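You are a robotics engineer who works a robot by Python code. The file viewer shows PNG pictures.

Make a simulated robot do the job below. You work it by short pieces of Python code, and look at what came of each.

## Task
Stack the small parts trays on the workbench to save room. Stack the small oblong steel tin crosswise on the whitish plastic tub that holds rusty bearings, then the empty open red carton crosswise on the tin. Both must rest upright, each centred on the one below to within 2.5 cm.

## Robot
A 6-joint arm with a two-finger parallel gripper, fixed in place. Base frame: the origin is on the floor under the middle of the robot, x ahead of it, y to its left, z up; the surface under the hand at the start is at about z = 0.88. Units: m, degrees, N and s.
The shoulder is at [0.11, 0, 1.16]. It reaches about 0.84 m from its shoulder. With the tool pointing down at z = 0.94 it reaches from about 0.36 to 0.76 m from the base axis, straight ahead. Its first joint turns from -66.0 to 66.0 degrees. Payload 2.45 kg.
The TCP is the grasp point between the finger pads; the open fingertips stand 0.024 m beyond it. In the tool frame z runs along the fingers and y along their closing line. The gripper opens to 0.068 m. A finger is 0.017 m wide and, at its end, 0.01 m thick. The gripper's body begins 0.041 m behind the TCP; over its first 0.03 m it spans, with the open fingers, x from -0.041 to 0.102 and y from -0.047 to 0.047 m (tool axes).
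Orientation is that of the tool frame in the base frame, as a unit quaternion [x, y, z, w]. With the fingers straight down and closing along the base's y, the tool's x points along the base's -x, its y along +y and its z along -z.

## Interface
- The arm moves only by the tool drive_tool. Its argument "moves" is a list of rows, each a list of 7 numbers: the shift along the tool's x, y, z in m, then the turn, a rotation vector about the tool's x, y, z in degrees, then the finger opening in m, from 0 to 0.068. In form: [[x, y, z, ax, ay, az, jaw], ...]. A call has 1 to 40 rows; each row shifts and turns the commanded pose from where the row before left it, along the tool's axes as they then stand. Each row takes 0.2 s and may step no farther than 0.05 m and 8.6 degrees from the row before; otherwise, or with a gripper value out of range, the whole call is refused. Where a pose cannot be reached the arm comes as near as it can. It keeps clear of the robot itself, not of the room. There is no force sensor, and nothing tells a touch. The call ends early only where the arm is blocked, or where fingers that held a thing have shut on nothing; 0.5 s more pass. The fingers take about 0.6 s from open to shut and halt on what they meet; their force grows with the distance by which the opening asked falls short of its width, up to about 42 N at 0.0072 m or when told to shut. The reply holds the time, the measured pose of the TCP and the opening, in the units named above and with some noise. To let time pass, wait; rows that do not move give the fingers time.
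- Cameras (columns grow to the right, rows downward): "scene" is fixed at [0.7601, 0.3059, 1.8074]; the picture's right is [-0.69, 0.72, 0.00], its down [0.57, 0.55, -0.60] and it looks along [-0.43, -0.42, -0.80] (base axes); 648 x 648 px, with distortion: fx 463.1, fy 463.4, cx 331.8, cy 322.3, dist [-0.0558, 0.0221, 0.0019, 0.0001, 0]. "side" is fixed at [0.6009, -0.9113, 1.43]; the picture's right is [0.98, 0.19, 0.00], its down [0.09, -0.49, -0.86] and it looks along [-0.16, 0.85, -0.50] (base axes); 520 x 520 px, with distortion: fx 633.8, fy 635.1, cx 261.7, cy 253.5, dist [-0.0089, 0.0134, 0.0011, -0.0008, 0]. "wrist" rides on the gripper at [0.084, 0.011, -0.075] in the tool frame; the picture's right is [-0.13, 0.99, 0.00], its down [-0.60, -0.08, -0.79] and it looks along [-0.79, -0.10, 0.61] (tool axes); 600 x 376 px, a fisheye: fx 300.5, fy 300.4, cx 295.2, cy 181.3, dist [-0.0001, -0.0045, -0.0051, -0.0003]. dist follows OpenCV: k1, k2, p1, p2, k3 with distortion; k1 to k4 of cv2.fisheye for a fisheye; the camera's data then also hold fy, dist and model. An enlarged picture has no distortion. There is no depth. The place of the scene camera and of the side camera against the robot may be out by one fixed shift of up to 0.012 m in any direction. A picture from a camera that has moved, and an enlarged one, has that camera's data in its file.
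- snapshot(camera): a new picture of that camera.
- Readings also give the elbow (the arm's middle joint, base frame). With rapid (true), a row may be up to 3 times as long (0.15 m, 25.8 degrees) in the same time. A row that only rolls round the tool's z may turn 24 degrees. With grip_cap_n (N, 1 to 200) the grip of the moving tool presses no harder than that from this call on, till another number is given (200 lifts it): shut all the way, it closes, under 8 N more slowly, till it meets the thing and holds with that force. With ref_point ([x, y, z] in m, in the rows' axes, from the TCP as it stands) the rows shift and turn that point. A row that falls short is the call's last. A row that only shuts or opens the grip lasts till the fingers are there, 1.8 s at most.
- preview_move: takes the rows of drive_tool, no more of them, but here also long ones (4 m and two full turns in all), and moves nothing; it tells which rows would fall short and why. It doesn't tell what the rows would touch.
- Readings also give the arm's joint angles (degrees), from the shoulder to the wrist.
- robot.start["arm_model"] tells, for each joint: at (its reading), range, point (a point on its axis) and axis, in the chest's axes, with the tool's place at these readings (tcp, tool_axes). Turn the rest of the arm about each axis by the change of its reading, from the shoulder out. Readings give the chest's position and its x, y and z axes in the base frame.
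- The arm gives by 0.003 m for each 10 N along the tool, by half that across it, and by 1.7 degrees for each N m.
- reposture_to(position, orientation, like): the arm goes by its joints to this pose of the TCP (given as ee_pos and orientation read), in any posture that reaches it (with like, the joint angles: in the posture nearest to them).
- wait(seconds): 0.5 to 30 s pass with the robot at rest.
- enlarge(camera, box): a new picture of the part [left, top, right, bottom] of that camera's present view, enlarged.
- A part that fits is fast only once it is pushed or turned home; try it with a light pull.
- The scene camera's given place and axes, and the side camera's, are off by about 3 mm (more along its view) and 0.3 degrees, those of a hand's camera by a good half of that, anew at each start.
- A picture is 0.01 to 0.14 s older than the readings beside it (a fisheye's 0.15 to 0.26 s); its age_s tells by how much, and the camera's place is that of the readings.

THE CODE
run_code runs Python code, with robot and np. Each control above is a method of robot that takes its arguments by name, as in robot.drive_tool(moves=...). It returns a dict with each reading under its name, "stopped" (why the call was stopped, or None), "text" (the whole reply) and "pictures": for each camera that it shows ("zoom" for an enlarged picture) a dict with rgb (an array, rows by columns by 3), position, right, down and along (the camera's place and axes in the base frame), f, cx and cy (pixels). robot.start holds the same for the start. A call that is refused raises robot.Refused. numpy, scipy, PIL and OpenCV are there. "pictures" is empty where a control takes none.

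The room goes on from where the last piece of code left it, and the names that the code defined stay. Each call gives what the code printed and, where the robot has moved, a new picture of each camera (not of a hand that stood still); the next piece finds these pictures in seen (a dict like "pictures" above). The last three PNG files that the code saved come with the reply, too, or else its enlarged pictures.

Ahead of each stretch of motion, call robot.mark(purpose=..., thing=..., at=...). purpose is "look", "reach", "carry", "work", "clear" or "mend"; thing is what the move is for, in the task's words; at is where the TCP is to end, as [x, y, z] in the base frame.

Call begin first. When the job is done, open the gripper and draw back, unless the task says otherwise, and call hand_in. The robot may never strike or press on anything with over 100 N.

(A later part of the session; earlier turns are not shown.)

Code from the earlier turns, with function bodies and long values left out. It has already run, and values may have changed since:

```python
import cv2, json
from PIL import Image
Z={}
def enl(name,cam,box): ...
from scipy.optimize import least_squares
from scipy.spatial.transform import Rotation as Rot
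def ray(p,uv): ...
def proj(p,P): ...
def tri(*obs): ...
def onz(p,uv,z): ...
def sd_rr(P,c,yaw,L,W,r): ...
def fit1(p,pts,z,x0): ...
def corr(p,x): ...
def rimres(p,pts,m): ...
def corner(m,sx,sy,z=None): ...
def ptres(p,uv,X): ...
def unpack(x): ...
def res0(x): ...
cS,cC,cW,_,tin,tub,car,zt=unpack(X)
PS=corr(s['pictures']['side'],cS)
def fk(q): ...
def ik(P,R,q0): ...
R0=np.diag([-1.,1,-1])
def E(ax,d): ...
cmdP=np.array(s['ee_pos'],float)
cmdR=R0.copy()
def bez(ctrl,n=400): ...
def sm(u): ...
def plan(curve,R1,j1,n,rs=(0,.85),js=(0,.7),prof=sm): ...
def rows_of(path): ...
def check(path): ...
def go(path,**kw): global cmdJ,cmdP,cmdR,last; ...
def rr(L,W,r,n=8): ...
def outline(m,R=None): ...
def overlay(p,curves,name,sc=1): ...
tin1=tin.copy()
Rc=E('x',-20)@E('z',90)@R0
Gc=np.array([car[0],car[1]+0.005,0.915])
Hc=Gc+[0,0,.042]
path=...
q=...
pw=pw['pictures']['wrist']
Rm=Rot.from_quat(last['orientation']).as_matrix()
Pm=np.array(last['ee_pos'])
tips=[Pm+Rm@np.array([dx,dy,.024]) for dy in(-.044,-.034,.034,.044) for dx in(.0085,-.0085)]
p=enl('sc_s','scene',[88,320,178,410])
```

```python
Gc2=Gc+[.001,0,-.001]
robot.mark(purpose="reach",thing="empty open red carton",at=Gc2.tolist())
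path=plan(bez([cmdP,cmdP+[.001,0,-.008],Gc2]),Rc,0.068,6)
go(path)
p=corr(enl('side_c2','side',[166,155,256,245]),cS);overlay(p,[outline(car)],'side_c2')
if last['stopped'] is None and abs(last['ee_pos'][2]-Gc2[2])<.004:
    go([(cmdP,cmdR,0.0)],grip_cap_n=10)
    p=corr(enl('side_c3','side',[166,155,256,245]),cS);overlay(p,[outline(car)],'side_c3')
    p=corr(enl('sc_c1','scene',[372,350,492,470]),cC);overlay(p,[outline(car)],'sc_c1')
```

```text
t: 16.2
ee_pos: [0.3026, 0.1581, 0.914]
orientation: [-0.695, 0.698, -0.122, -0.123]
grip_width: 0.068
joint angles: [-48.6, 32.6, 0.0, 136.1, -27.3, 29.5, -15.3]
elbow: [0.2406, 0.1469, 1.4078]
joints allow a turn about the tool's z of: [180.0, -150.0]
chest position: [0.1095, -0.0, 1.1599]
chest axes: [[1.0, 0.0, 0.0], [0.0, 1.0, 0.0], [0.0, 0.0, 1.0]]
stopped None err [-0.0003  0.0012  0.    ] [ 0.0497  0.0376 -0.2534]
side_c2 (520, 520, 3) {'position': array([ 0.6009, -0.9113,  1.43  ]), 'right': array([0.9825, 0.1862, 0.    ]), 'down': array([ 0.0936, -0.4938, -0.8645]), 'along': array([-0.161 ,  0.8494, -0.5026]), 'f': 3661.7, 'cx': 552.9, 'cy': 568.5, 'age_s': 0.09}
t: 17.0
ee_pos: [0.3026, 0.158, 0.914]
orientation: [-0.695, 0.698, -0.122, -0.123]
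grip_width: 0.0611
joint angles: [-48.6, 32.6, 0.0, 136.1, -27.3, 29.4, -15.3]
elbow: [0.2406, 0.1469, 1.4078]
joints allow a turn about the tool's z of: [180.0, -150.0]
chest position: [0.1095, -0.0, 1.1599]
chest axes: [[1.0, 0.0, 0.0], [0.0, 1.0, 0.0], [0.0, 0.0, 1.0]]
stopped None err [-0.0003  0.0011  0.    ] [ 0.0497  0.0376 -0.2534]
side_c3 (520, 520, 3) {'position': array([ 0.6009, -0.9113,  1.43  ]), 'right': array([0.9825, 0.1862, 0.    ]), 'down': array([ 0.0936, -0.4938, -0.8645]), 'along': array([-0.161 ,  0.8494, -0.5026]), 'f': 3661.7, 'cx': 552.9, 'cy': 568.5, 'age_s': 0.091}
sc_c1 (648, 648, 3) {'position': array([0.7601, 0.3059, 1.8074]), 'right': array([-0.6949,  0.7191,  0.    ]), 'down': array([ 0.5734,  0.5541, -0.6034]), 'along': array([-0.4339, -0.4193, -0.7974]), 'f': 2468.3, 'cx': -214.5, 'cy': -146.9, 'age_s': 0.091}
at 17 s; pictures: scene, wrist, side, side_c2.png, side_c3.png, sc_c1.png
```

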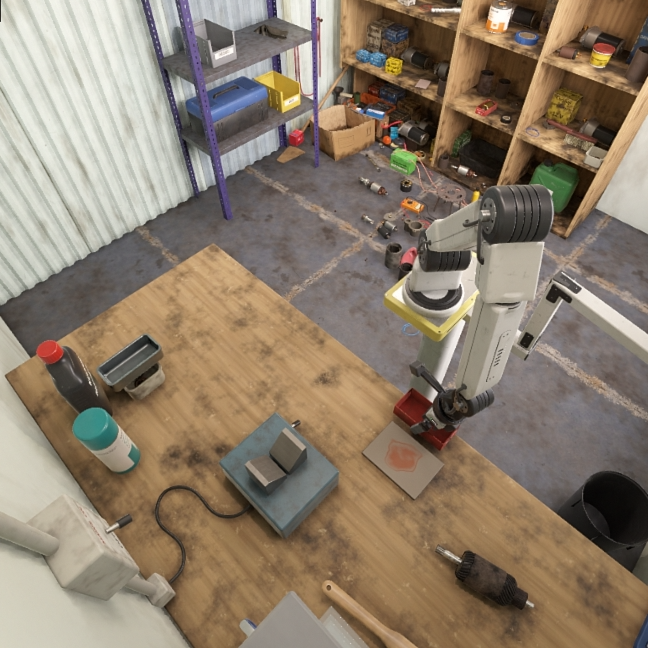

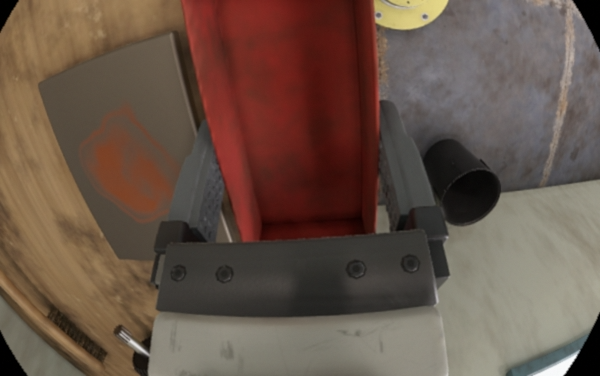

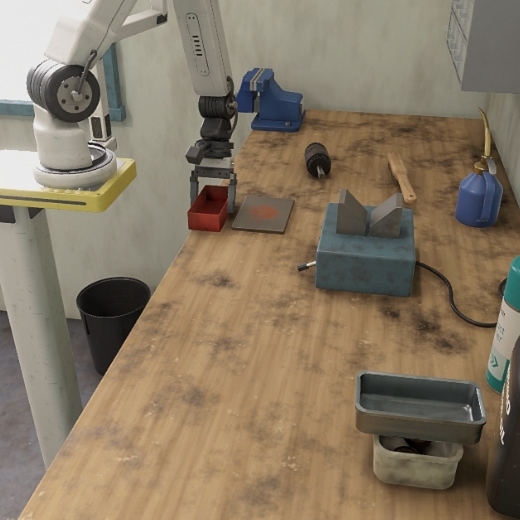

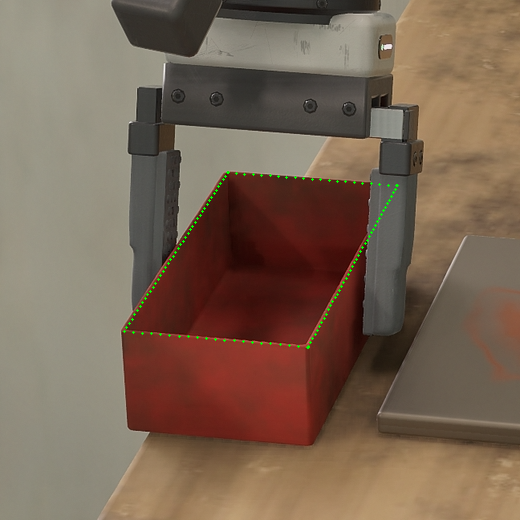

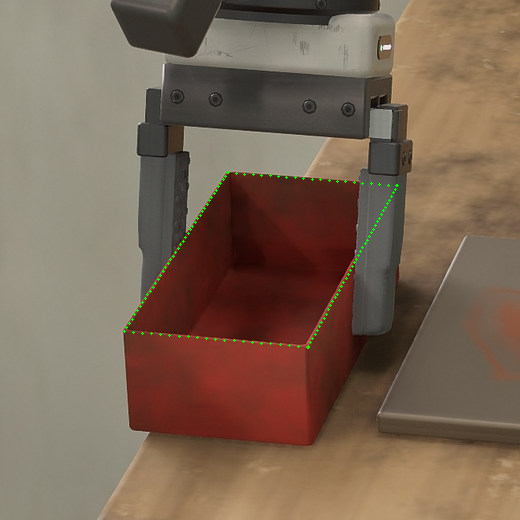

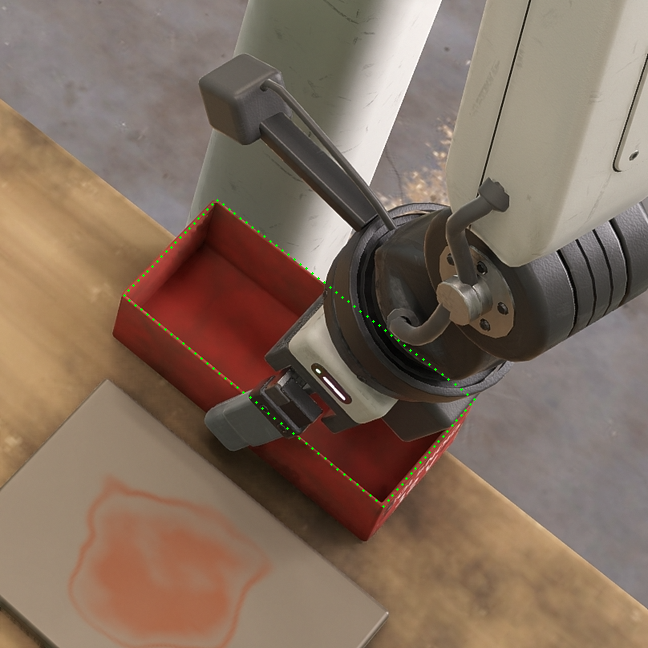

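```python
car0=car.copy();car0[0]=0.3024
dyc=np.degrees(tin1[3]-car0[3])
offc=E('z',dyc)@(np.array([.3026,.158,.914])-car0[:3])
Pc=np.array([tin1[0],tin1[1],car0[2]+0.085])+offc
Rpc=E('z',dyc)@Rc
Hp=Pc+[0,0,.014]
path=plan(bez([cmdP,cmdP+[0,0,.10],cmdP+[.02,-.04,.17],[.45,-.17,1.10],Hp+[-.04,0.01,.07],Hp+[-.002,0,.04],Hp]),Rpc,0.0,25,rs=(.2,.8))
q=np.array(last['joint angles'])
for p_,r_,j_ in path:
    q,e=ik(p_,r_,q);print(p_,np.round(q,1),round(e,4))
check(path)
```

```text
[0.3029 0.1568 0.9175] [-48.3  31.9   0.  136.1 -27.1  30.  -16. ] 0.0
[0.303  0.1565 0.9277] [-48.3  29.7   0.  136.6 -25.9  31.5 -17.5] 0.0
[0.3039 0.1547 0.9438] [-47.9  26.3   0.  137.4 -24.3  33.9 -19.8] 0.0
[0.3065 0.1493 0.9646] [-46.8  21.7   0.  138.3 -22.9  37.1 -22.8] 0.0
[0.3125 0.1372 0.9874] [-44.2  16.5   0.  139.5 -22.2  40.4 -26.7] 0.0
[0.3225 0.1171 1.0086] [-39.8  11.5   0.  140.6 -22.5  43.3 -31.6] 0.0
[0.3362 0.0907 1.0263] [-33.7   7.3   0.  141.2 -23.6  45.4 -37.6] 0.0
[0.3527 0.0597 1.0405] [-26.3   4.5   0.  141.  -25.1  46.4 -44.5] 0.0
[0.3716 0.0257 1.0517] [-18.2   3.1   0.  139.8 -26.6  46.6 -52. ] 0.0
[ 0.3923 -0.0104  1.0604] [-10.1   3.4   0.  137.4 -27.8  46.2 -59.7] 0.0
[ 0.4145 -0.0478  1.067 ] [ -2.4   5.2   0.  133.7 -28.6  45.5 -67.2] 0.0
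[ 0.4379 -0.0857  1.0717] [  4.4   8.2   0.  128.8 -28.9  44.9 -74.3] 0.0
[ 0.4621 -0.1236  1.0748] [ 10.2  12.1   0.  123.  -28.5  44.6 -80.8] 0.0
[ 0.4869 -0.1609  1.0764] [ 14.9  16.6   0.  116.2 -27.8  44.8 -86.7] 0.0
[ 0.512  -0.197   1.0766] [ 18.8  21.7   0.  108.8 -26.7  45.6 -92.1] 0.0
[ 0.5369 -0.2314  1.0755] [ 21.9  27.    0.  100.7 -25.4  47.  -96.9] 0.0
[ 0.5613 -0.2636  1.0731] [  24.3   32.6    0.    92.   -24.1   48.8 -101.1] 0.0
[ 0.5849 -0.293   1.0694] [  26.2   38.5    0.    83.   -22.8   51.2 -104.8] 0.0
[ 0.6071 -0.3192  1.0644] [  27.6   44.4    0.    73.5  -21.6   53.9 -107.9] 0.0
[ 0.6275 -0.3415  1.0578] [  28.6   50.5    0.    63.7  -20.6   57.  -110.5] 0.0
[ 0.6454 -0.3593  1.0494] [  29.2   56.7    0.    54.   -19.7   60.2 -112.7] 0.0
[ 0.6597 -0.3715  1.0387] [  29.6   62.5    0.    45.   -19.1   63.1 -114.2] 0.0
[ 0.6681 -0.3773  1.0262] [  29.6   66.7    0.    39.2  -18.8   64.6 -114.9] 0.0
[ 0.6706 -0.3783  1.0165] [  29.6   68.4    0.    37.5  -18.8   64.5 -114.8] 0.0
[ 0.6709 -0.3784  1.013 ] [  29.6   68.8    0.    37.4  -18.9   64.3 -114.7] 0.0
n 25 max step 0.04510214187607361 max turn 0.1939558046281582
every row is in reach
at 17 s; pictures: scene, wrist, side
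```

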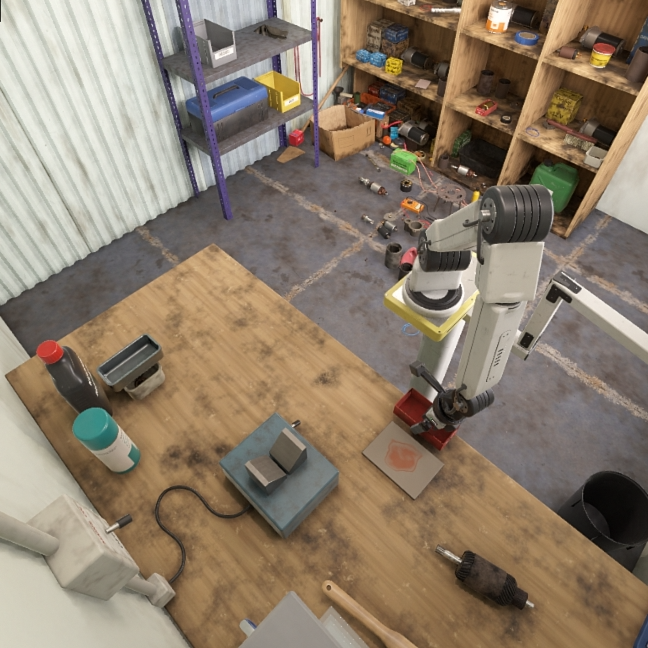

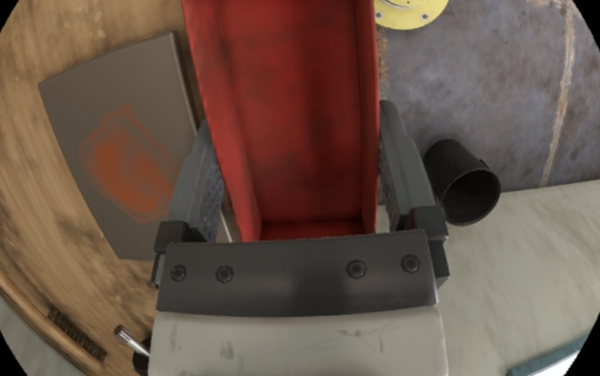

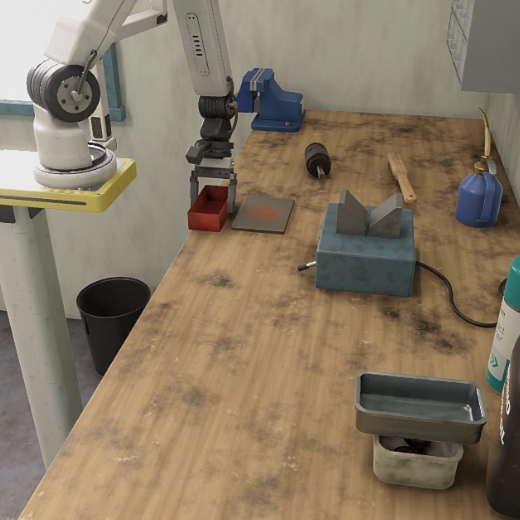

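```python
robot.mark(purpose="carry",thing="empty open red carton",at=Pc.tolist())
go(path)
car1=car0.copy();car1[:3]=Hp-offc;car1[3]=tin1[3]
carb=car1.copy();carb[2]-=car[2]-zt
p=enl('side_h','side',[330,300,520,490]);overlay(corr(p,cS),[outline(car1),outline(carb),outline(tin1)],'side_h',2)
p=enl('sc_h','scene',[72,300,182,410]);overlay(corr(p,cC),[outline(car1),outline(tin1)],'sc_h')
```

```text
t: 19.4
ee_pos: [0.3561, 0.0565, 1.0417]
orientation: [0.697, -0.696, 0.123, 0.121]
grip_width: 0.0472
joint angles: [-25.3, 4.4, 0.0, 140.9, -25.3, 46.3, -45.2]
elbow: [0.1607, 0.0241, 1.4734]
joints allow a turn about the tool's z of: [210.0, -120.0]
chest position: [0.1095, -0.0, 1.1599]
chest axes: [[1.0, 0.0, 0.0], [0.0, 1.0, 0.0], [0.0, 0.0, 1.0]]
stopped in row 9: the held thing left the tool; the commanded pose is now the measured one
stopped stopped in row 9: the held thing left the tool; the commanded pose is now the measured one err [-0.3148  0.4349  0.0287] [ 0.132  -0.1433 -1.8327]
side_h (520, 520, 3) {'position': array([ 0.6009, -0.9113,  1.43  ]), 'right': array([0.9825, 0.1862, 0.    ]), 'down': array([ 0.0936, -0.4938, -0.8645]), 'along': array([-0.161 ,  0.8494, -0.5026]), 'f': 1730.6, 'cx': -186.6, 'cy': -125.7, 'age_s': 0.108}
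sc_h (648, 648, 3) {'position': array([0.7601, 0.3059, 1.8074]), 'right': array([-0.6949,  0.7191,  0.    ]), 'down': array([ 0.5734,  0.5541, -0.6034]), 'along': array([-0.4339, -0.4193, -0.7974]), 'f': 2642.4, 'cx': 1507.5, 'cy': 135.8, 'age_s': 0.099}
at 21 s; pictures: scene, wrist, side, side_h.png, sc_h.png
```

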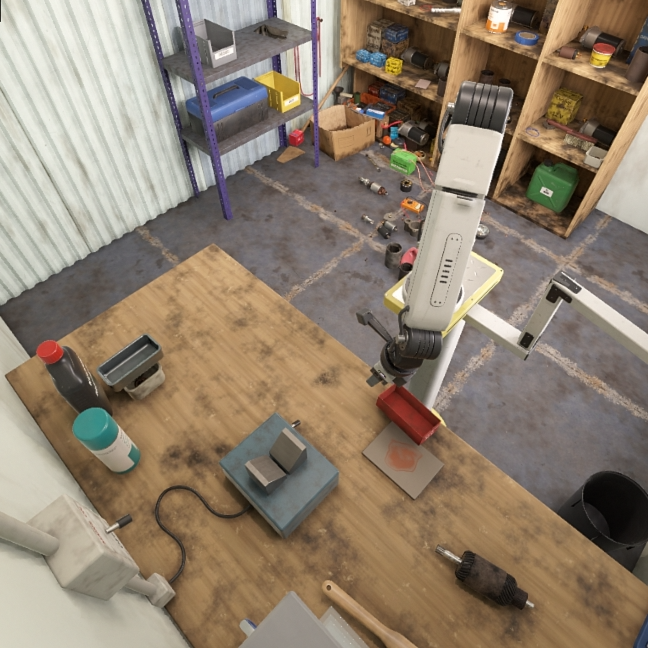

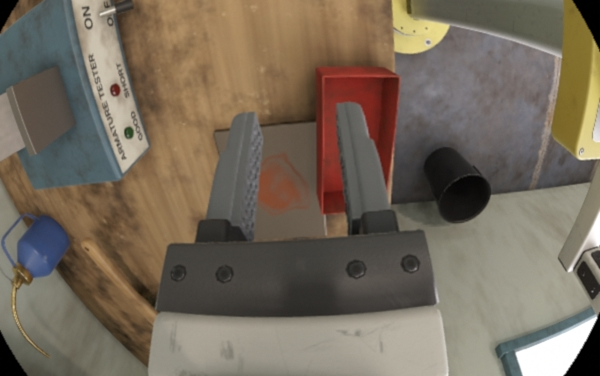

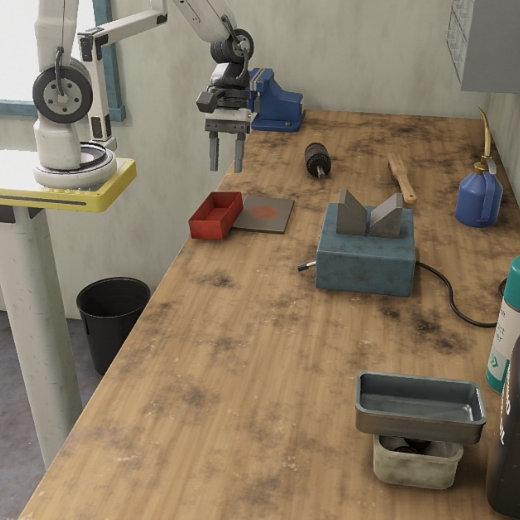

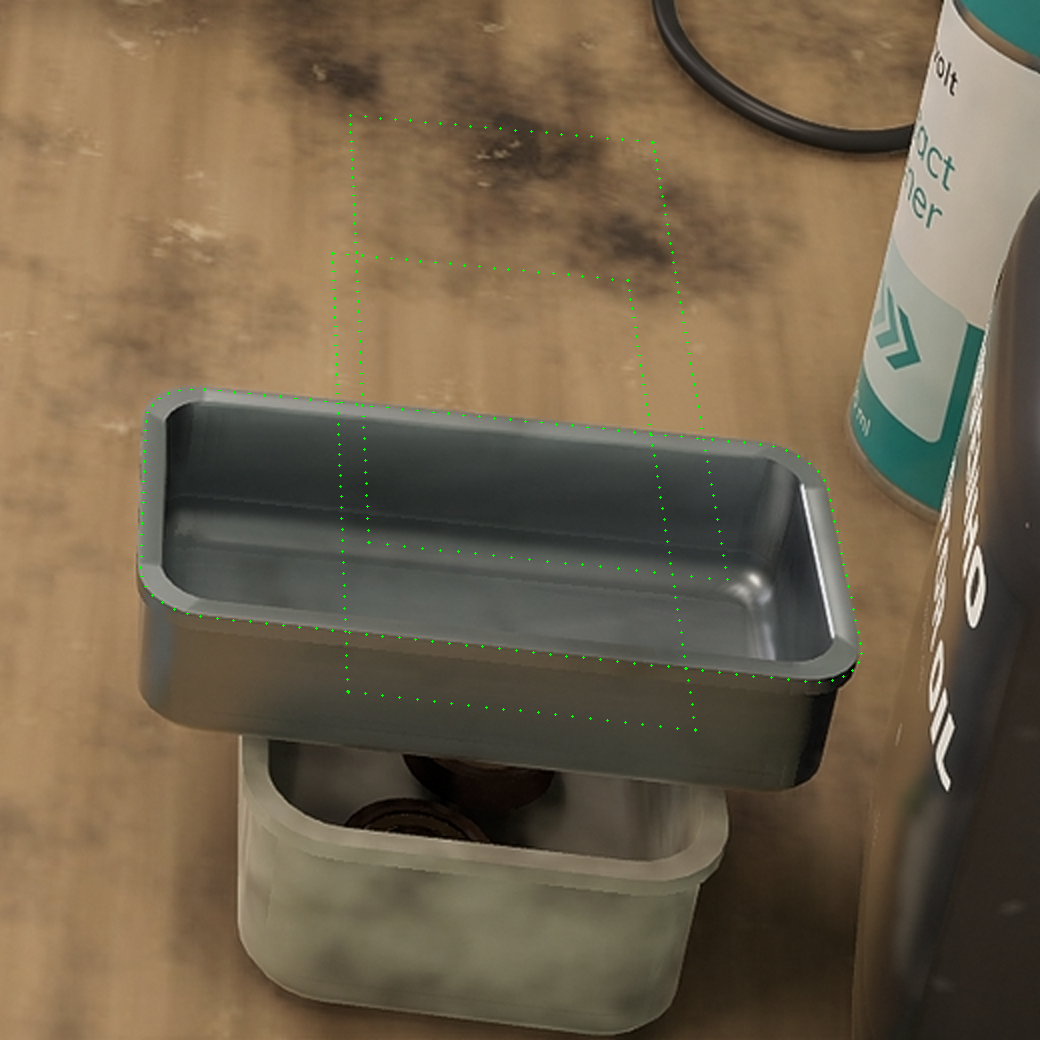

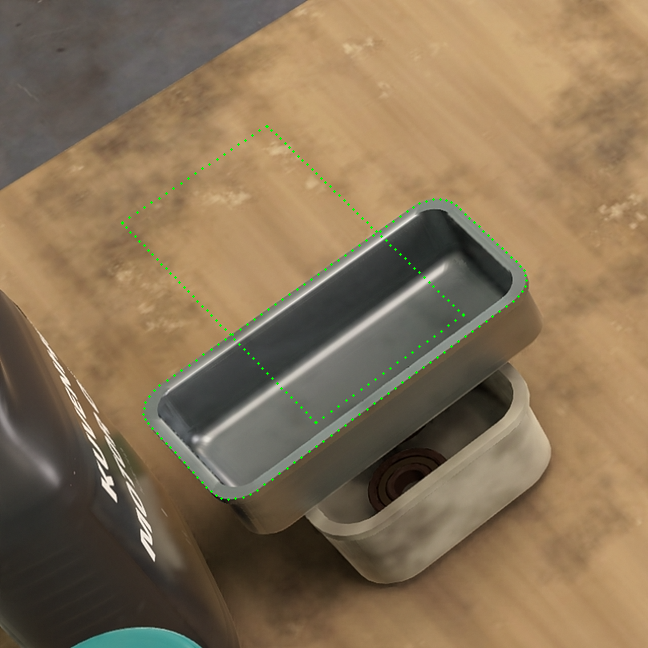

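```python
cmdP=np.array(last['ee_pos']);cmdR=Rot.from_quat(last['orientation']).as_matrix()
print(last.keys(), list(last['pictures'].keys()))
stop_reply=last
enl('side_d','side',[172,168,262,258]);enl('sc_d','scene',[362,370,452,460]);enl('wr_d','wrist',[200,40,440,240])
```

```text
dict_keys(['stopped', 'text', 't', 'ee_pos', 'orientation', 'grip_width', 'joint angles', 'elbow', "joints allow a turn about the tool's z of", 'chest position', 'chest axes', 'stopped in row 9', 'pictures']) []
side_d (520, 520, 3) {'position': array([ 0.6009, -0.9113,  1.43  ]), 'right': array([0.9825, 0.1862, 0.    ]), 'down': array([ 0.0936, -0.4938, -0.8645]), 'along': array([-0.161 ,  0.8494, -0.5026]), 'f': 3661.7, 'cx': 518.0, 'cy': 493.6, 'age_s': 0.068}
sc_d (648, 648, 3) {'position': array([0.7601, 0.3059, 1.8074]), 'right': array([-0.6949,  0.7191,  0.    ]), 'down': array([ 0.5734,  0.5541, -0.6034]), 'along': array([-0.4339, -0.4193, -0.7974]), 'f': 3301.8, 'cx': -215.3, 'cy': -339.6, 'age_s': 0.068}
wr_d (600, 600, 3) {'position': array([0.3467, 0.0022, 1.1402]), 'right': array([-0.9916,  0.1206, -0.0464]), 'down': array([0.0768, 0.8386, 0.5394]), 'along': array([ 0.104 ,  0.5313, -0.8408]), 'f': 646.6, 'cx': 230.1, 'cy': 410.8, 'age_s': 0.186}
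at 22 s; pictures: side_d.png, sc_d.png, wr_d.png
```

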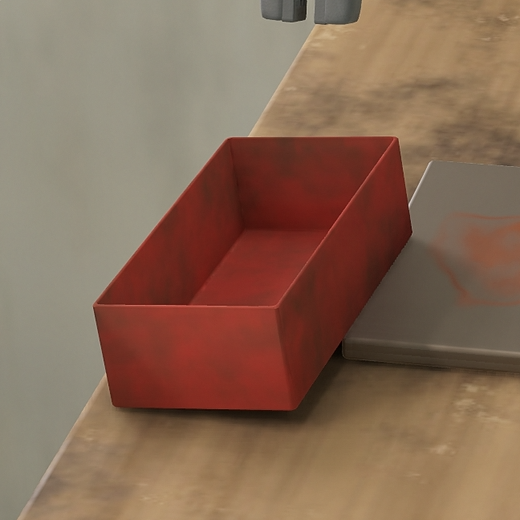

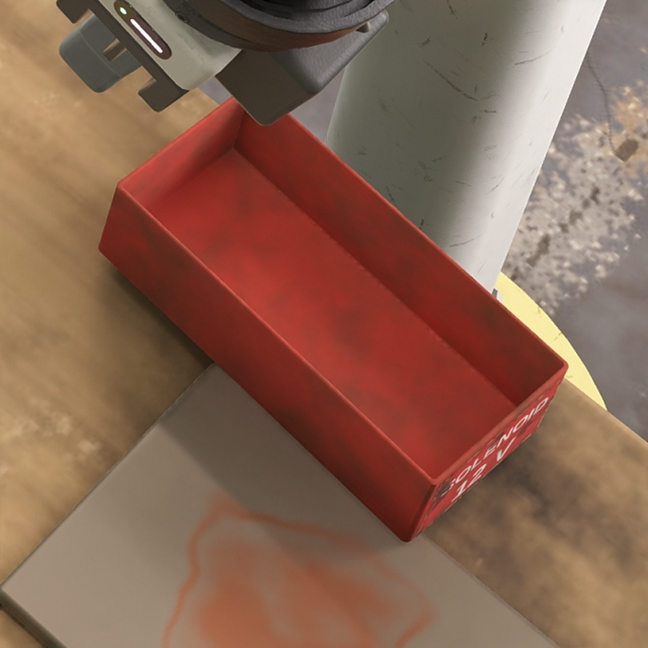

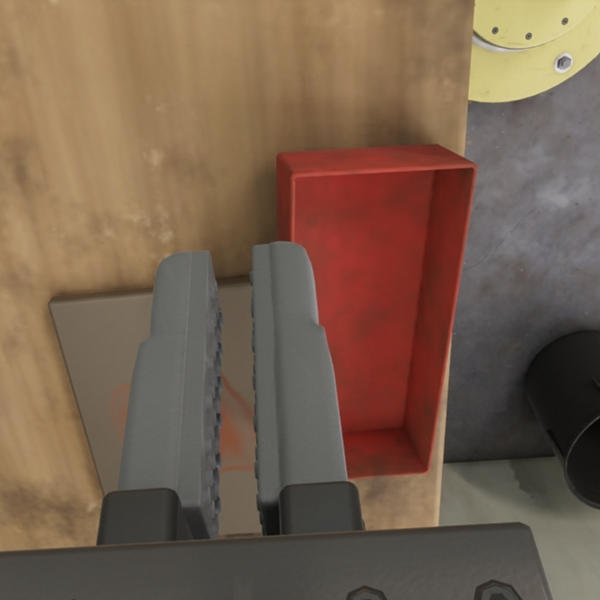

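```python
obs=[(corr(Z['side_d'],cS),[((93,306),-1,-1,0),((278,308),1,-1,0),((398,137),1,1,0),((228,138),-1,1,0),((113,406),-1,-1,1),((293,411),1,-1,1),((412,232),1,1,1)]),
(corr(Z['sc_d'],cC),[((118,185),1,-1,0),((435,483),1,1,0),((568,365),-1,1,0),((98,248),1,-1,1),((408,543),1,1,1)]),
(Z['wr_d'],[((291,174),1,-1,0),((478,164),-1,-1,0),((428,473),-1,1,0),((277,153),1,-1,1),((439,144),-1,-1,1)])]
def boxfit(obs,x0):
    def f(x):
        R=Rot.from_rotvec(x[3:6]).as_matrix();r=[]
        for p,L in obs:
            for uv,sx,sy,b in L: r+=list(ptres(p,uv,x[:3]+R@np.array([sx*x[6]/2,sy*x[7]/2,-b*x[8]])))
        return np.r_[r,(x[6:9]-[.061,.1267,.0353])]
    r=least_squares(f,np.r_[x0,.061,.1267,.0353],x_scale=.001);return r.x,np.std(r.fun)
for o in (obs[:2],obs):
    xb,e=boxfit(o,[.325,.1,.92,0,0,0]);print(xb[:3],np.degrees(xb[3:6]),xb[6:],e)
print('plate',tri((corr(Z['side_d'],cS),(342,343)),(corr(Z['sc_d'],cC),(215,363))),tri((corr(Z['side_cart'],cS),(354,361)),(corr(Z['sc_cart'],cC),(72,327))))
Rb=Rot.from_rotvec(xb[3:6]).as_matrix();Cb=xb[:3]
Rg=Rb@Rc; loc=np.array([0,.005,-.004]); Gb=Cb+Rb@loc; Hb=Cb+Rb@(loc+[0,0,.045])
print(Gb,Hb,ik(Gb,Rg,last['joint angles']))
print('tips',np.array([Gb+Rg@np.array([dx,dy,.024]) for dy in(-.044,-.034,.034,.044) for dx in(.0085,-.0085)]))
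print('body low edge in carton frame',Rb.T@(Gb+Rg@np.array([-.041,0,-.041])-Cb))
cmdJ=0.0
path=plan(bez([cmdP,Hb+Rb@[0.005,-.008,.06],Hb+Rb@[0,0,.03],Hb]),Rg,0.068,8,rs=(0,.8),js=(0,.3))
q=np.array(last['joint angles'])
for p_,r_,j_ in path:
    q,e=ik(p_,r_,q);print(p_,round(j_,3),np.round(q,1),round(e,4))
check(path)
```

```text
[0.3182 0.1162 0.9195] [ 0.3858 -6.94   -4.6484] [0.0608 0.1268 0.0353] 0.0002033291592959749
[0.3181 0.1166 0.9195] [ 0.4525 -6.905  -4.809 ] [0.0609 0.1265 0.0353] 0.0002922211544189083
plate (array([0.3511, 0.1004, 0.8855]), [array([ 0.0002,  0.    , -0.0001]), array([-0.0002, -0.    ,  0.0001])]) (array([0.3511, 0.1004, 0.8852]), [array([ 0.0001,  0.    , -0.0001]), array([-0.0001, -0.    ,  0.0001])])
[0.319  0.1216 0.9156] [0.3135 0.1214 0.9603] (array([-43.0113,  30.9559,   0.    , 140.6428, -45.1069,  25.503 ,
         2.8165]), np.float64(5.825343094837166e-13))
tips [[0.3635 0.1018 0.9012]
 [0.3655 0.1177 0.8956]
 [0.3536 0.1026 0.9   ]
 [0.3556 0.1186 0.8944]
 [0.2863 0.1083 0.8918]
 [0.2884 0.1243 0.8863]
 [0.2764 0.1092 0.8906]
 [0.2785 0.1251 0.8851]]
body low edge in carton frame [-0.      0.0576  0.0205]
[0.3529 0.0605 1.0401] 0.01 [-26.5   4.4   0.  141.2 -25.3  46.  -43.7] 0.0
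[0.3446 0.0709 1.0356] 0.035 [-29.5   4.6   0.  142.1 -25.4  45.2 -39.5] 0.0
[0.3335 0.0854 1.0276] 0.068 [-33.7   5.5   0.  143.2 -25.8  43.8 -33.3] 0.0
[0.3223 0.1009 1.0153] 0.068 [-38.3   7.7   0.  143.9 -26.7  41.6 -25.8] 0.0
[0.3145 0.1136 0.9982] 0.068 [-42.1  11.4   0.  144.2 -28.8  38.5 -17.9] 0.0
[0.3122 0.1198 0.9795] 0.068 [-43.7  15.7   0.  143.9 -31.8  35.1 -11.7] 0.0
[0.3129 0.1213 0.9656] 0.068 [-43.9  19.1   0.  143.4 -34.   32.7  -8.9] 0.0
[0.3135 0.1214 0.9603] 0.068 [-43.8  20.3   0.  143.2 -35.   31.9  -7.8] 0.0
n 8 max step 0.022771635082451697 max turn 1.919669974654004
every row is in reach
at 22 s; pictures: scene, wrist, side
```

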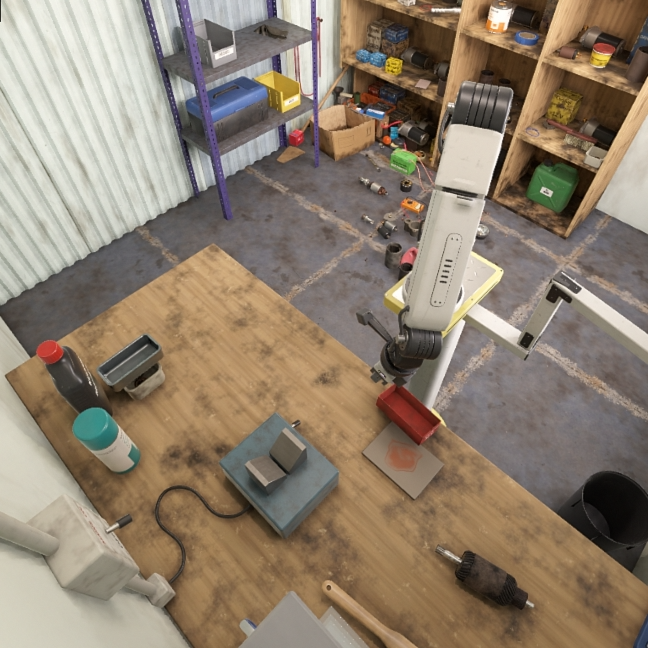

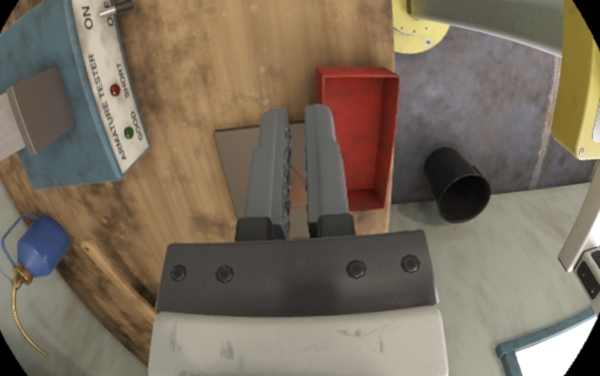

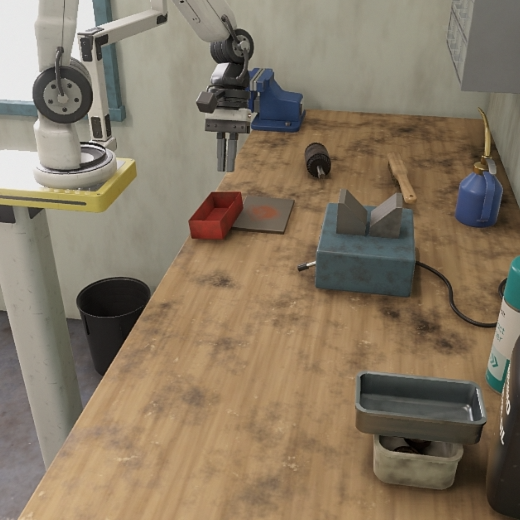

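```python
def go(path,**kw):
    global cmdP,cmdR,cmdJ,last
    last=robot.drive_tool(moves=rows_of(path),**kw)
    cmdP,cmdR,cmdJ=path[-1]
    if last['stopped']: cmdP=np.array(last['ee_pos']);cmdR=Rot.from_quat(last['orientation']).as_matrix()
    print(last['text']);print('stopped',last['stopped'],'err',np.array(last['ee_pos'])-cmdP,Rot.from_matrix(Rot.from_quat(last['orientation']).as_matrix()@cmdR.T).as_rotvec(degrees=True))
    return last
cmdJ=0.012
path=plan(bez([cmdP,Hb+Rb@[0.005,-.008,.05],Hb+Rb@[0,0,.025],Hb]),Rg,0.068,8,rs=(0,.9),js=(0,.3))
robot.mark(purpose="mend",thing="empty open red carton",at=Gb.tolist())
go(path,grip_cap_n=24)
carm=np.r_[Cb,0,xb[6],xb[7]]
def tipsnow(w=.068):
    Rm=Rot.from_quat(last['orientation']).as_matrix();Pm=np.array(last['ee_pos'])
    return np.array([Pm+Rm@np.array([dx,dy,.024]) for dy in(-w/2-.01,-w/2,w/2,w/2+.01) for dx in(.0085,-.0085)])
pw=robot.snapshot(camera='wrist')['pictures']['wrist'];overlay(pw,[outline(carm,Rb)],'ov1',2)
p=corr(enl('side_c2','side',[176,165,256,245]),cS);overlay(p,[outline(carm,Rb),tipsnow()],'side_c2',2)
print(proj(p,tipsnow())*2,proj(pw,tipsnow())*2,'tcp in carton frame',Rb.T@(np.array(last['ee_pos'])-Cb))
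```

```text
t: 24.3
ee_pos: [0.3143, 0.1205, 0.9614]
orientation: [-0.658, 0.731, -0.157, -0.086]
grip_width: 0.0678
joint angles: [-43.6, 20.5, 0.0, 143.2, -34.9, 31.9, -8.0]
elbow: [0.2113, 0.0952, 1.4448]
joints allow a turn about the tool's z of: [180.0, -160.0]
chest position: [0.1095, -0.0, 1.1599]
chest axes: [[1.0, 0.0, 0.0], [0.0, 1.0, 0.0], [0.0, 0.0, 1.0]]
stopped None err [ 0.0008 -0.0009  0.0011] [-0.2883  0.2167 -0.0397]
side_c2 (520, 520, 3) {'position': array([ 0.6009, -0.9113,  1.43  ]), 'right': array([0.9825, 0.1862, 0.    ]), 'down': array([ 0.0936, -0.4938, -0.8645]), 'along': array([-0.161 ,  0.8494, -0.5026]), 'f': 4120.4, 'cx': 557.1, 'cy': 574.5, 'age_s': 0.104}
[[762.427  423.579 ]
 [802.3096 414.1057]
 [694.6828 423.1298]
 [735.3988 413.6862]
 [242.9192 420.1342]
 [289.074  410.888 ]
 [177.7632 419.7021]
 [224.6854 410.4843]] [[381.4526 233.6177]
 [407.2442 287.0659]
 [423.3515 226.9929]
 [446.4882 282.186 ]
 [748.0854 193.2334]
 [744.1323 254.2221]
 [795.2354 190.902 ]
 [787.3772 251.4879]] tcp in carton frame [0.001  0.0041 0.042 ]
at 24 s; pictures: scene, wrist, side, ov1.png, side_c2.png
```

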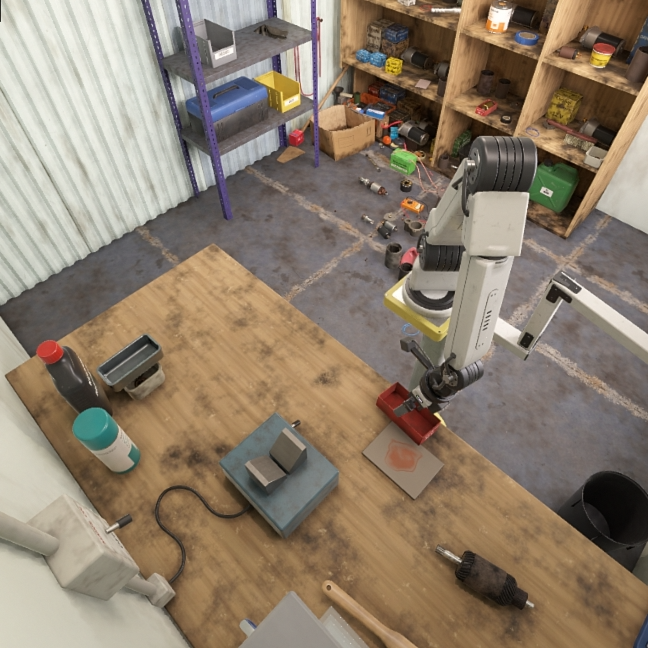

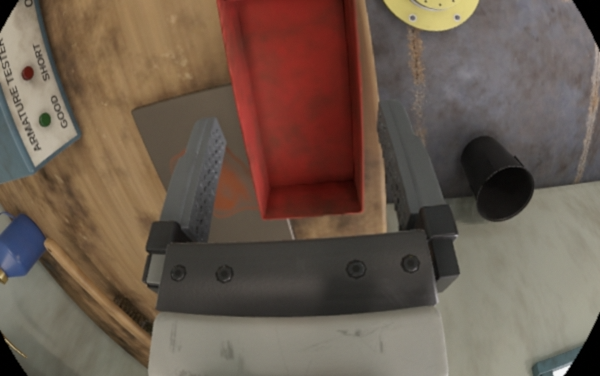

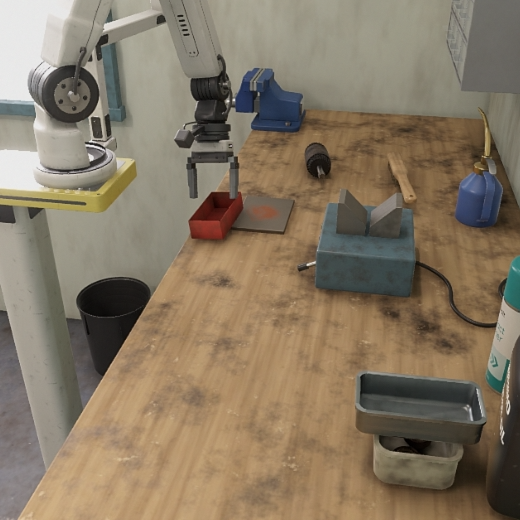

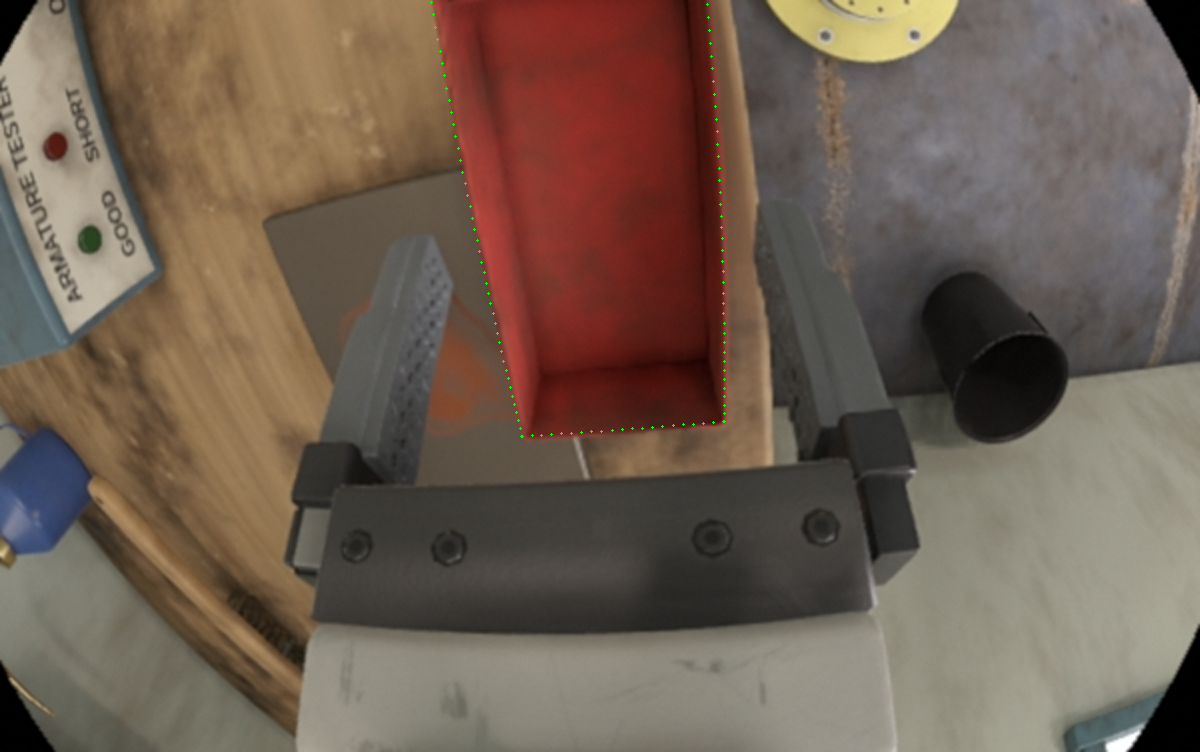

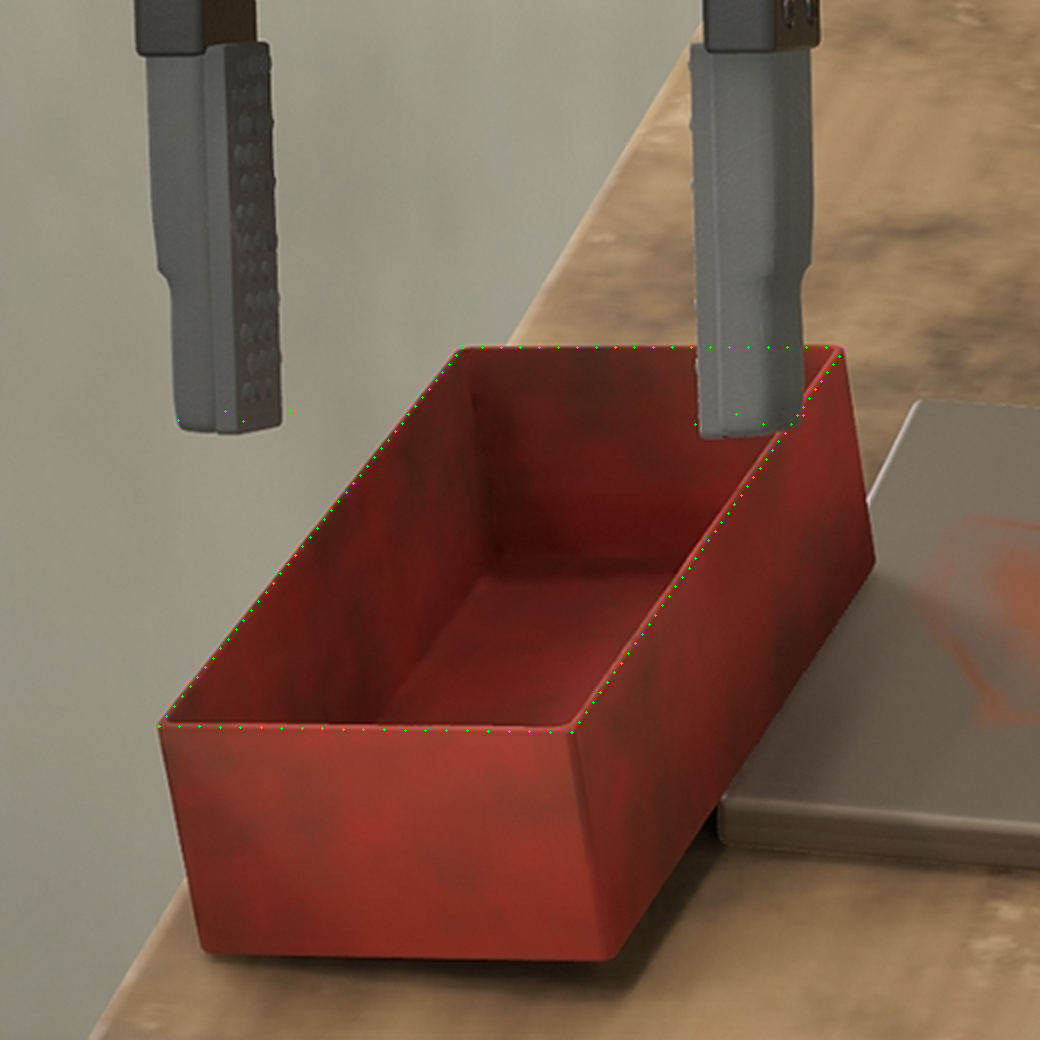

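```python
Gb2=Cb+Rb@np.array([-.0007,.005,-.003])
robot.mark(purpose="mend",thing="empty open red carton",at=Gb2.tolist())
go(plan(bez([cmdP,Gb2]),Rg,0.068,6))
p=corr(enl('side_c2','side',[170,160,260,250]),cS);overlay(p,[outline(carm,Rb)],'side_c2')
if last['stopped'] is None and abs(last['ee_pos'][2]-Gb2[2])<.004:
    go([(cmdP,cmdR,0.0)],grip_cap_n=24)
    p=corr(enl('side_c3','side',[170,160,260,250]),cS);overlay(p,[outline(carm,Rb),tipsnow(.06)],'side_c3',2)
    p=corr(enl('sc_c1','scene',[352,345,472,465]),cC);overlay(p,[outline(carm,Rb)],'sc_c1')
```

```text
t: 25.8
ee_pos: [0.3175, 0.1226, 0.9156]
orientation: [-0.658, 0.731, -0.157, -0.086]
grip_width: 0.0678
joint angles: [-43.1, 30.9, 0.0, 140.8, -44.6, 25.7, 2.5]
elbow: [0.2442, 0.1305, 1.4175]
joints allow a turn about the tool's z of: [170.0, -170.0]
chest position: [0.1095, -0.0, 1.1599]
chest axes: [[1.0, 0.0, 0.0], [0.0, 1.0, 0.0], [0.0, 0.0, 1.0]]
stopped None err [-0.0006  0.001  -0.0009] [-0.2883  0.2167 -0.0397]
side_c2 (520, 520, 3) {'position': array([ 0.6009, -0.9113,  1.43  ]), 'right': array([0.9825, 0.1862, 0.    ]), 'down': array([ 0.0936, -0.4938, -0.8645]), 'along': array([-0.161 ,  0.8494, -0.5026]), 'f': 3658.4, 'cx': 529.5, 'cy': 539.5, 'age_s': 0.073}
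t: 26.7
ee_pos: [0.3175, 0.1226, 0.9154]
orientation: [-0.659, 0.731, -0.157, -0.085]
grip_width: 0.06
joint angles: [-43.1, 30.9, 0.0, 140.8, -44.7, 25.6, 2.5]
elbow: [0.2442, 0.1305, 1.4175]
joints allow a turn about the tool's z of: [170.0, -170.0]
chest position: [0.1095, -0.0, 1.1599]
chest axes: [[1.0, 0.0, 0.0], [0.0, 1.0, 0.0], [0.0, 0.0, 1.0]]
stopped None err [-0.0006  0.001  -0.0011] [-0.2032  0.1507  0.0621]
side_c3 (520, 520, 3) {'position': array([ 0.6009, -0.9113,  1.43  ]), 'right': array([0.9825, 0.1862, 0.    ]), 'down': array([ 0.0936, -0.4938, -0.8645]), 'along': array([-0.161 ,  0.8494, -0.5026]), 'f': 3658.4, 'cx': 529.5, 'cy': 539.5, 'age_s': 0.091}
sc_c1 (648, 648, 3) {'position': array([0.7601, 0.3059, 1.8074]), 'right': array([-0.6949,  0.7191,  0.    ]), 'down': array([ 0.5734,  0.5541, -0.6034]), 'along': array([-0.4339, -0.4193, -0.7974]), 'f': 2475.2, 'cx': -108.1, 'cy': -120.6, 'age_s': 0.091}
at 27 s; pictures: scene, wrist, side, side_c2.png, side_c3.png, sc_c1.png
```

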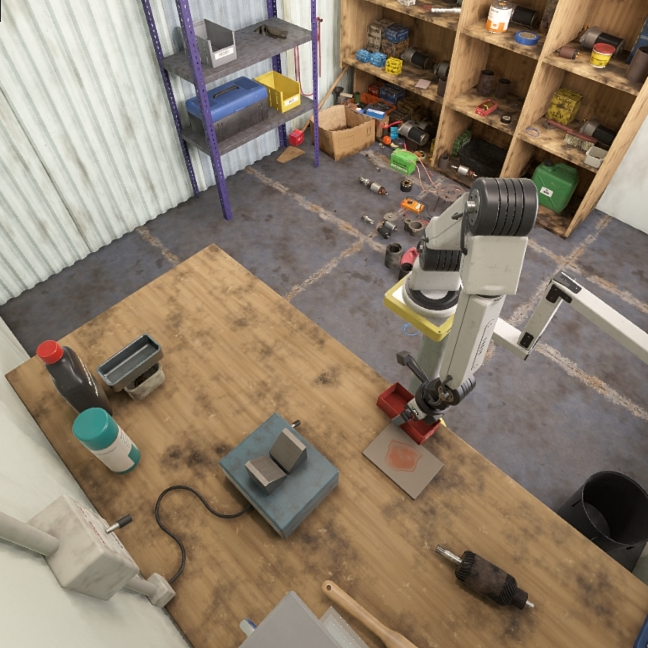

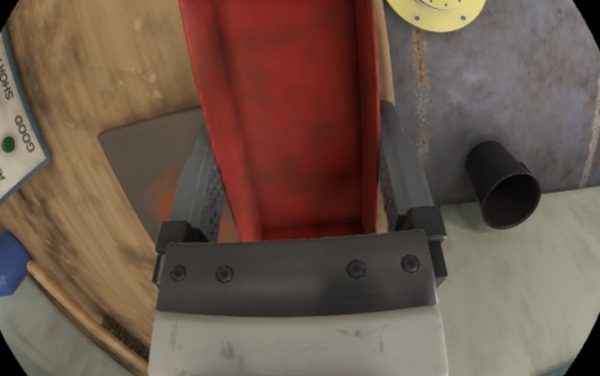

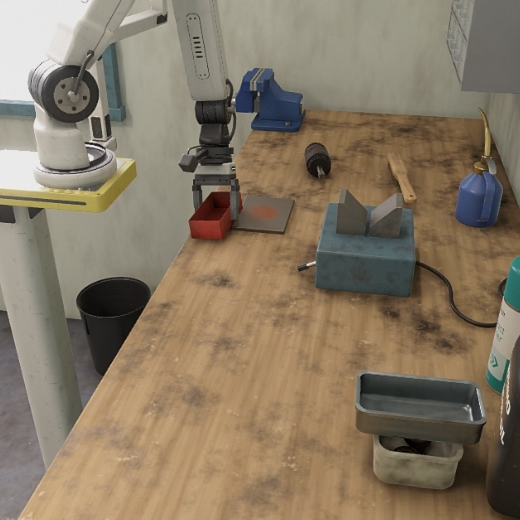

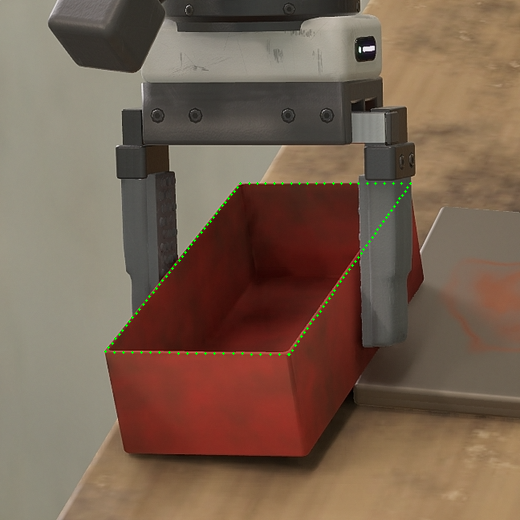

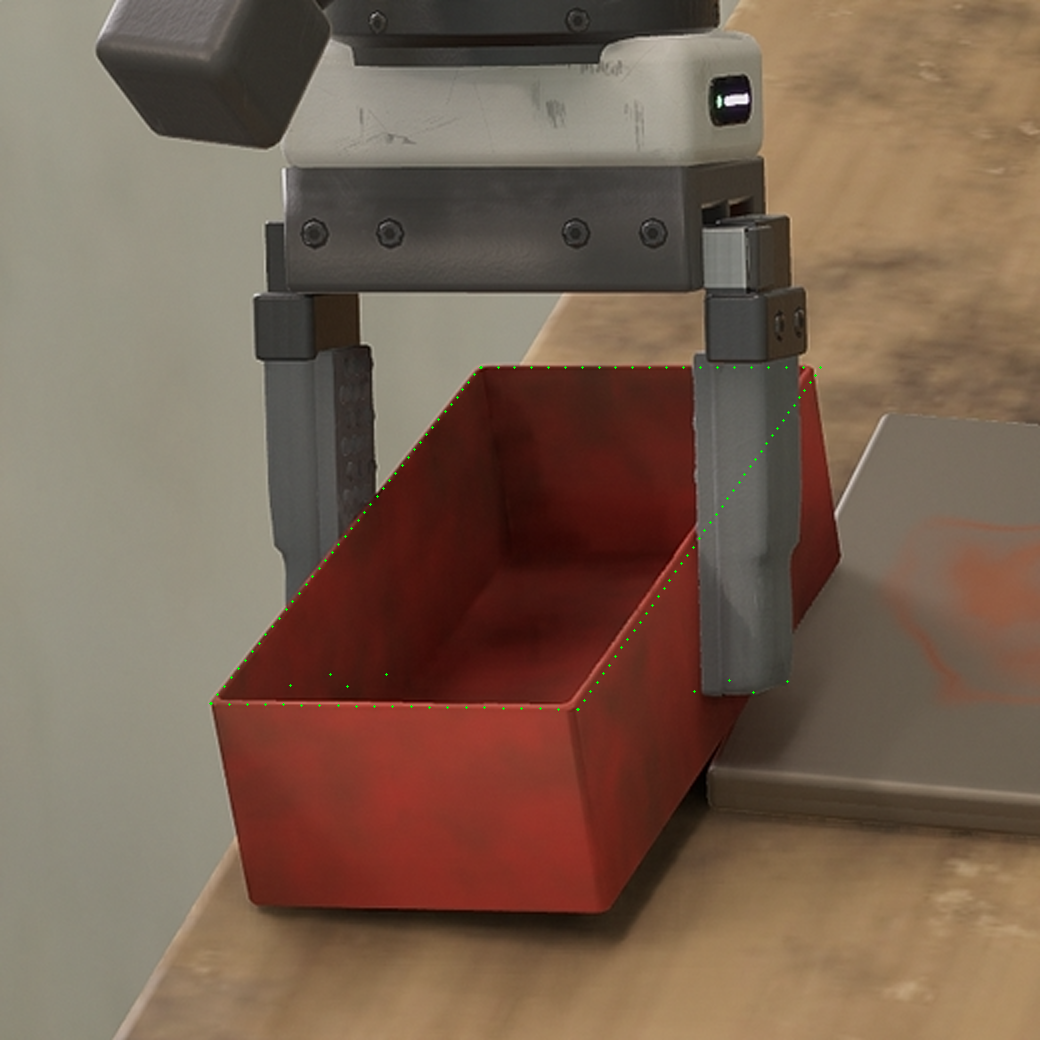

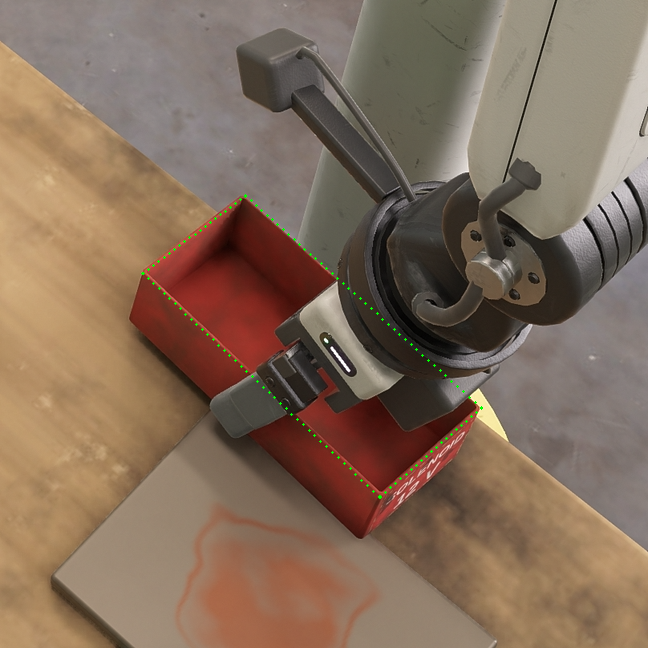

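```python
w0=robot.snapshot(camera='wrist')['pictures']['wrist']
locg=Rb.T@(np.array(last['ee_pos'])-Cb);locg[0]=0;print('grasp in carton frame',locg)
Pc=np.array([tin1[0],tin1[1],car[2]+0.085])+E('z',dyc)@locg
M1=np.array([.375,.02,.958])
path=plan(bez([cmdP,cmdP+[0,0,.03],M1+[-.025,.05,-.004],M1]),Rpc,0.0,11,rs=(.12,1))
check(path)
robot.mark(purpose="carry",thing="empty open red carton",at=Pc.tolist())
go(path)
w1=robot.snapshot(camera='wrist')['pictures']['wrist']
Image.fromarray(cv2.resize(np.hstack([w0['rgb'][:260,150:450],w1['rgb'][:260,150:450]]),None,fx=2,fy=2,interpolation=cv2.INTER_CUBIC)).save('cmp.png')
def carnow():
    R=Rot.from_quat(last['orientation']).as_matrix()@Rc.T;C=np.array(last['ee_pos'])-R@locg
    return [outline(np.r_[C,0,xb[6],xb[7]],R),outline(np.r_[C-R[:,2]*xb[8],0,xb[6],xb[7]],R)]
u=proj(PS,M1)[0];p=corr(enl('side_c3','side',[int(u[0]-50),int(u[1]-50),int(u[0]+50),int(u[1]+50)]),cS);overlay(p,carnow(),'side_c3',2)
```

```text
grasp in carton frame [ 0.      0.0059 -0.004 ]
n 11 max step 0.017917581354405437 max turn 1.493740702904717
every row is in reach
t: 29.3
ee_pos: [0.3743, 0.0182, 0.9563]
orientation: [0.709, -0.683, 0.128, 0.122]
grip_width: 0.0599
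joint angles: [-16.9, 22.2, 0.0, 140.8, -43.2, 29.3, -35.0]
elbow: [0.2467, 0.0418, 1.4397]
joints allow a turn about the tool's z of: [200.0, -130.0]
chest position: [0.1095, -0.0, 1.1599]
chest axes: [[1.0, 0.0, 0.0], [0.0, 1.0, 0.0], [0.0, 0.0, 1.0]]
stopped None err [-0.0007 -0.0018 -0.0017] [-0.3613 -0.1191  0.2182]
side_c3 (520, 520, 3) {'position': array([ 0.6009, -0.9113,  1.43  ]), 'right': array([0.9825, 0.1862, 0.    ]), 'down': array([ 0.0936, -0.4938, -0.8645]), 'along': array([-0.161 ,  0.8494, -0.5026]), 'f': 3292.2, 'cx': 408.9, 'cy': 475.4, 'age_s': 0.075}
at 29 s; pictures: scene, wrist, side, cmp.png, side_c3.png
```

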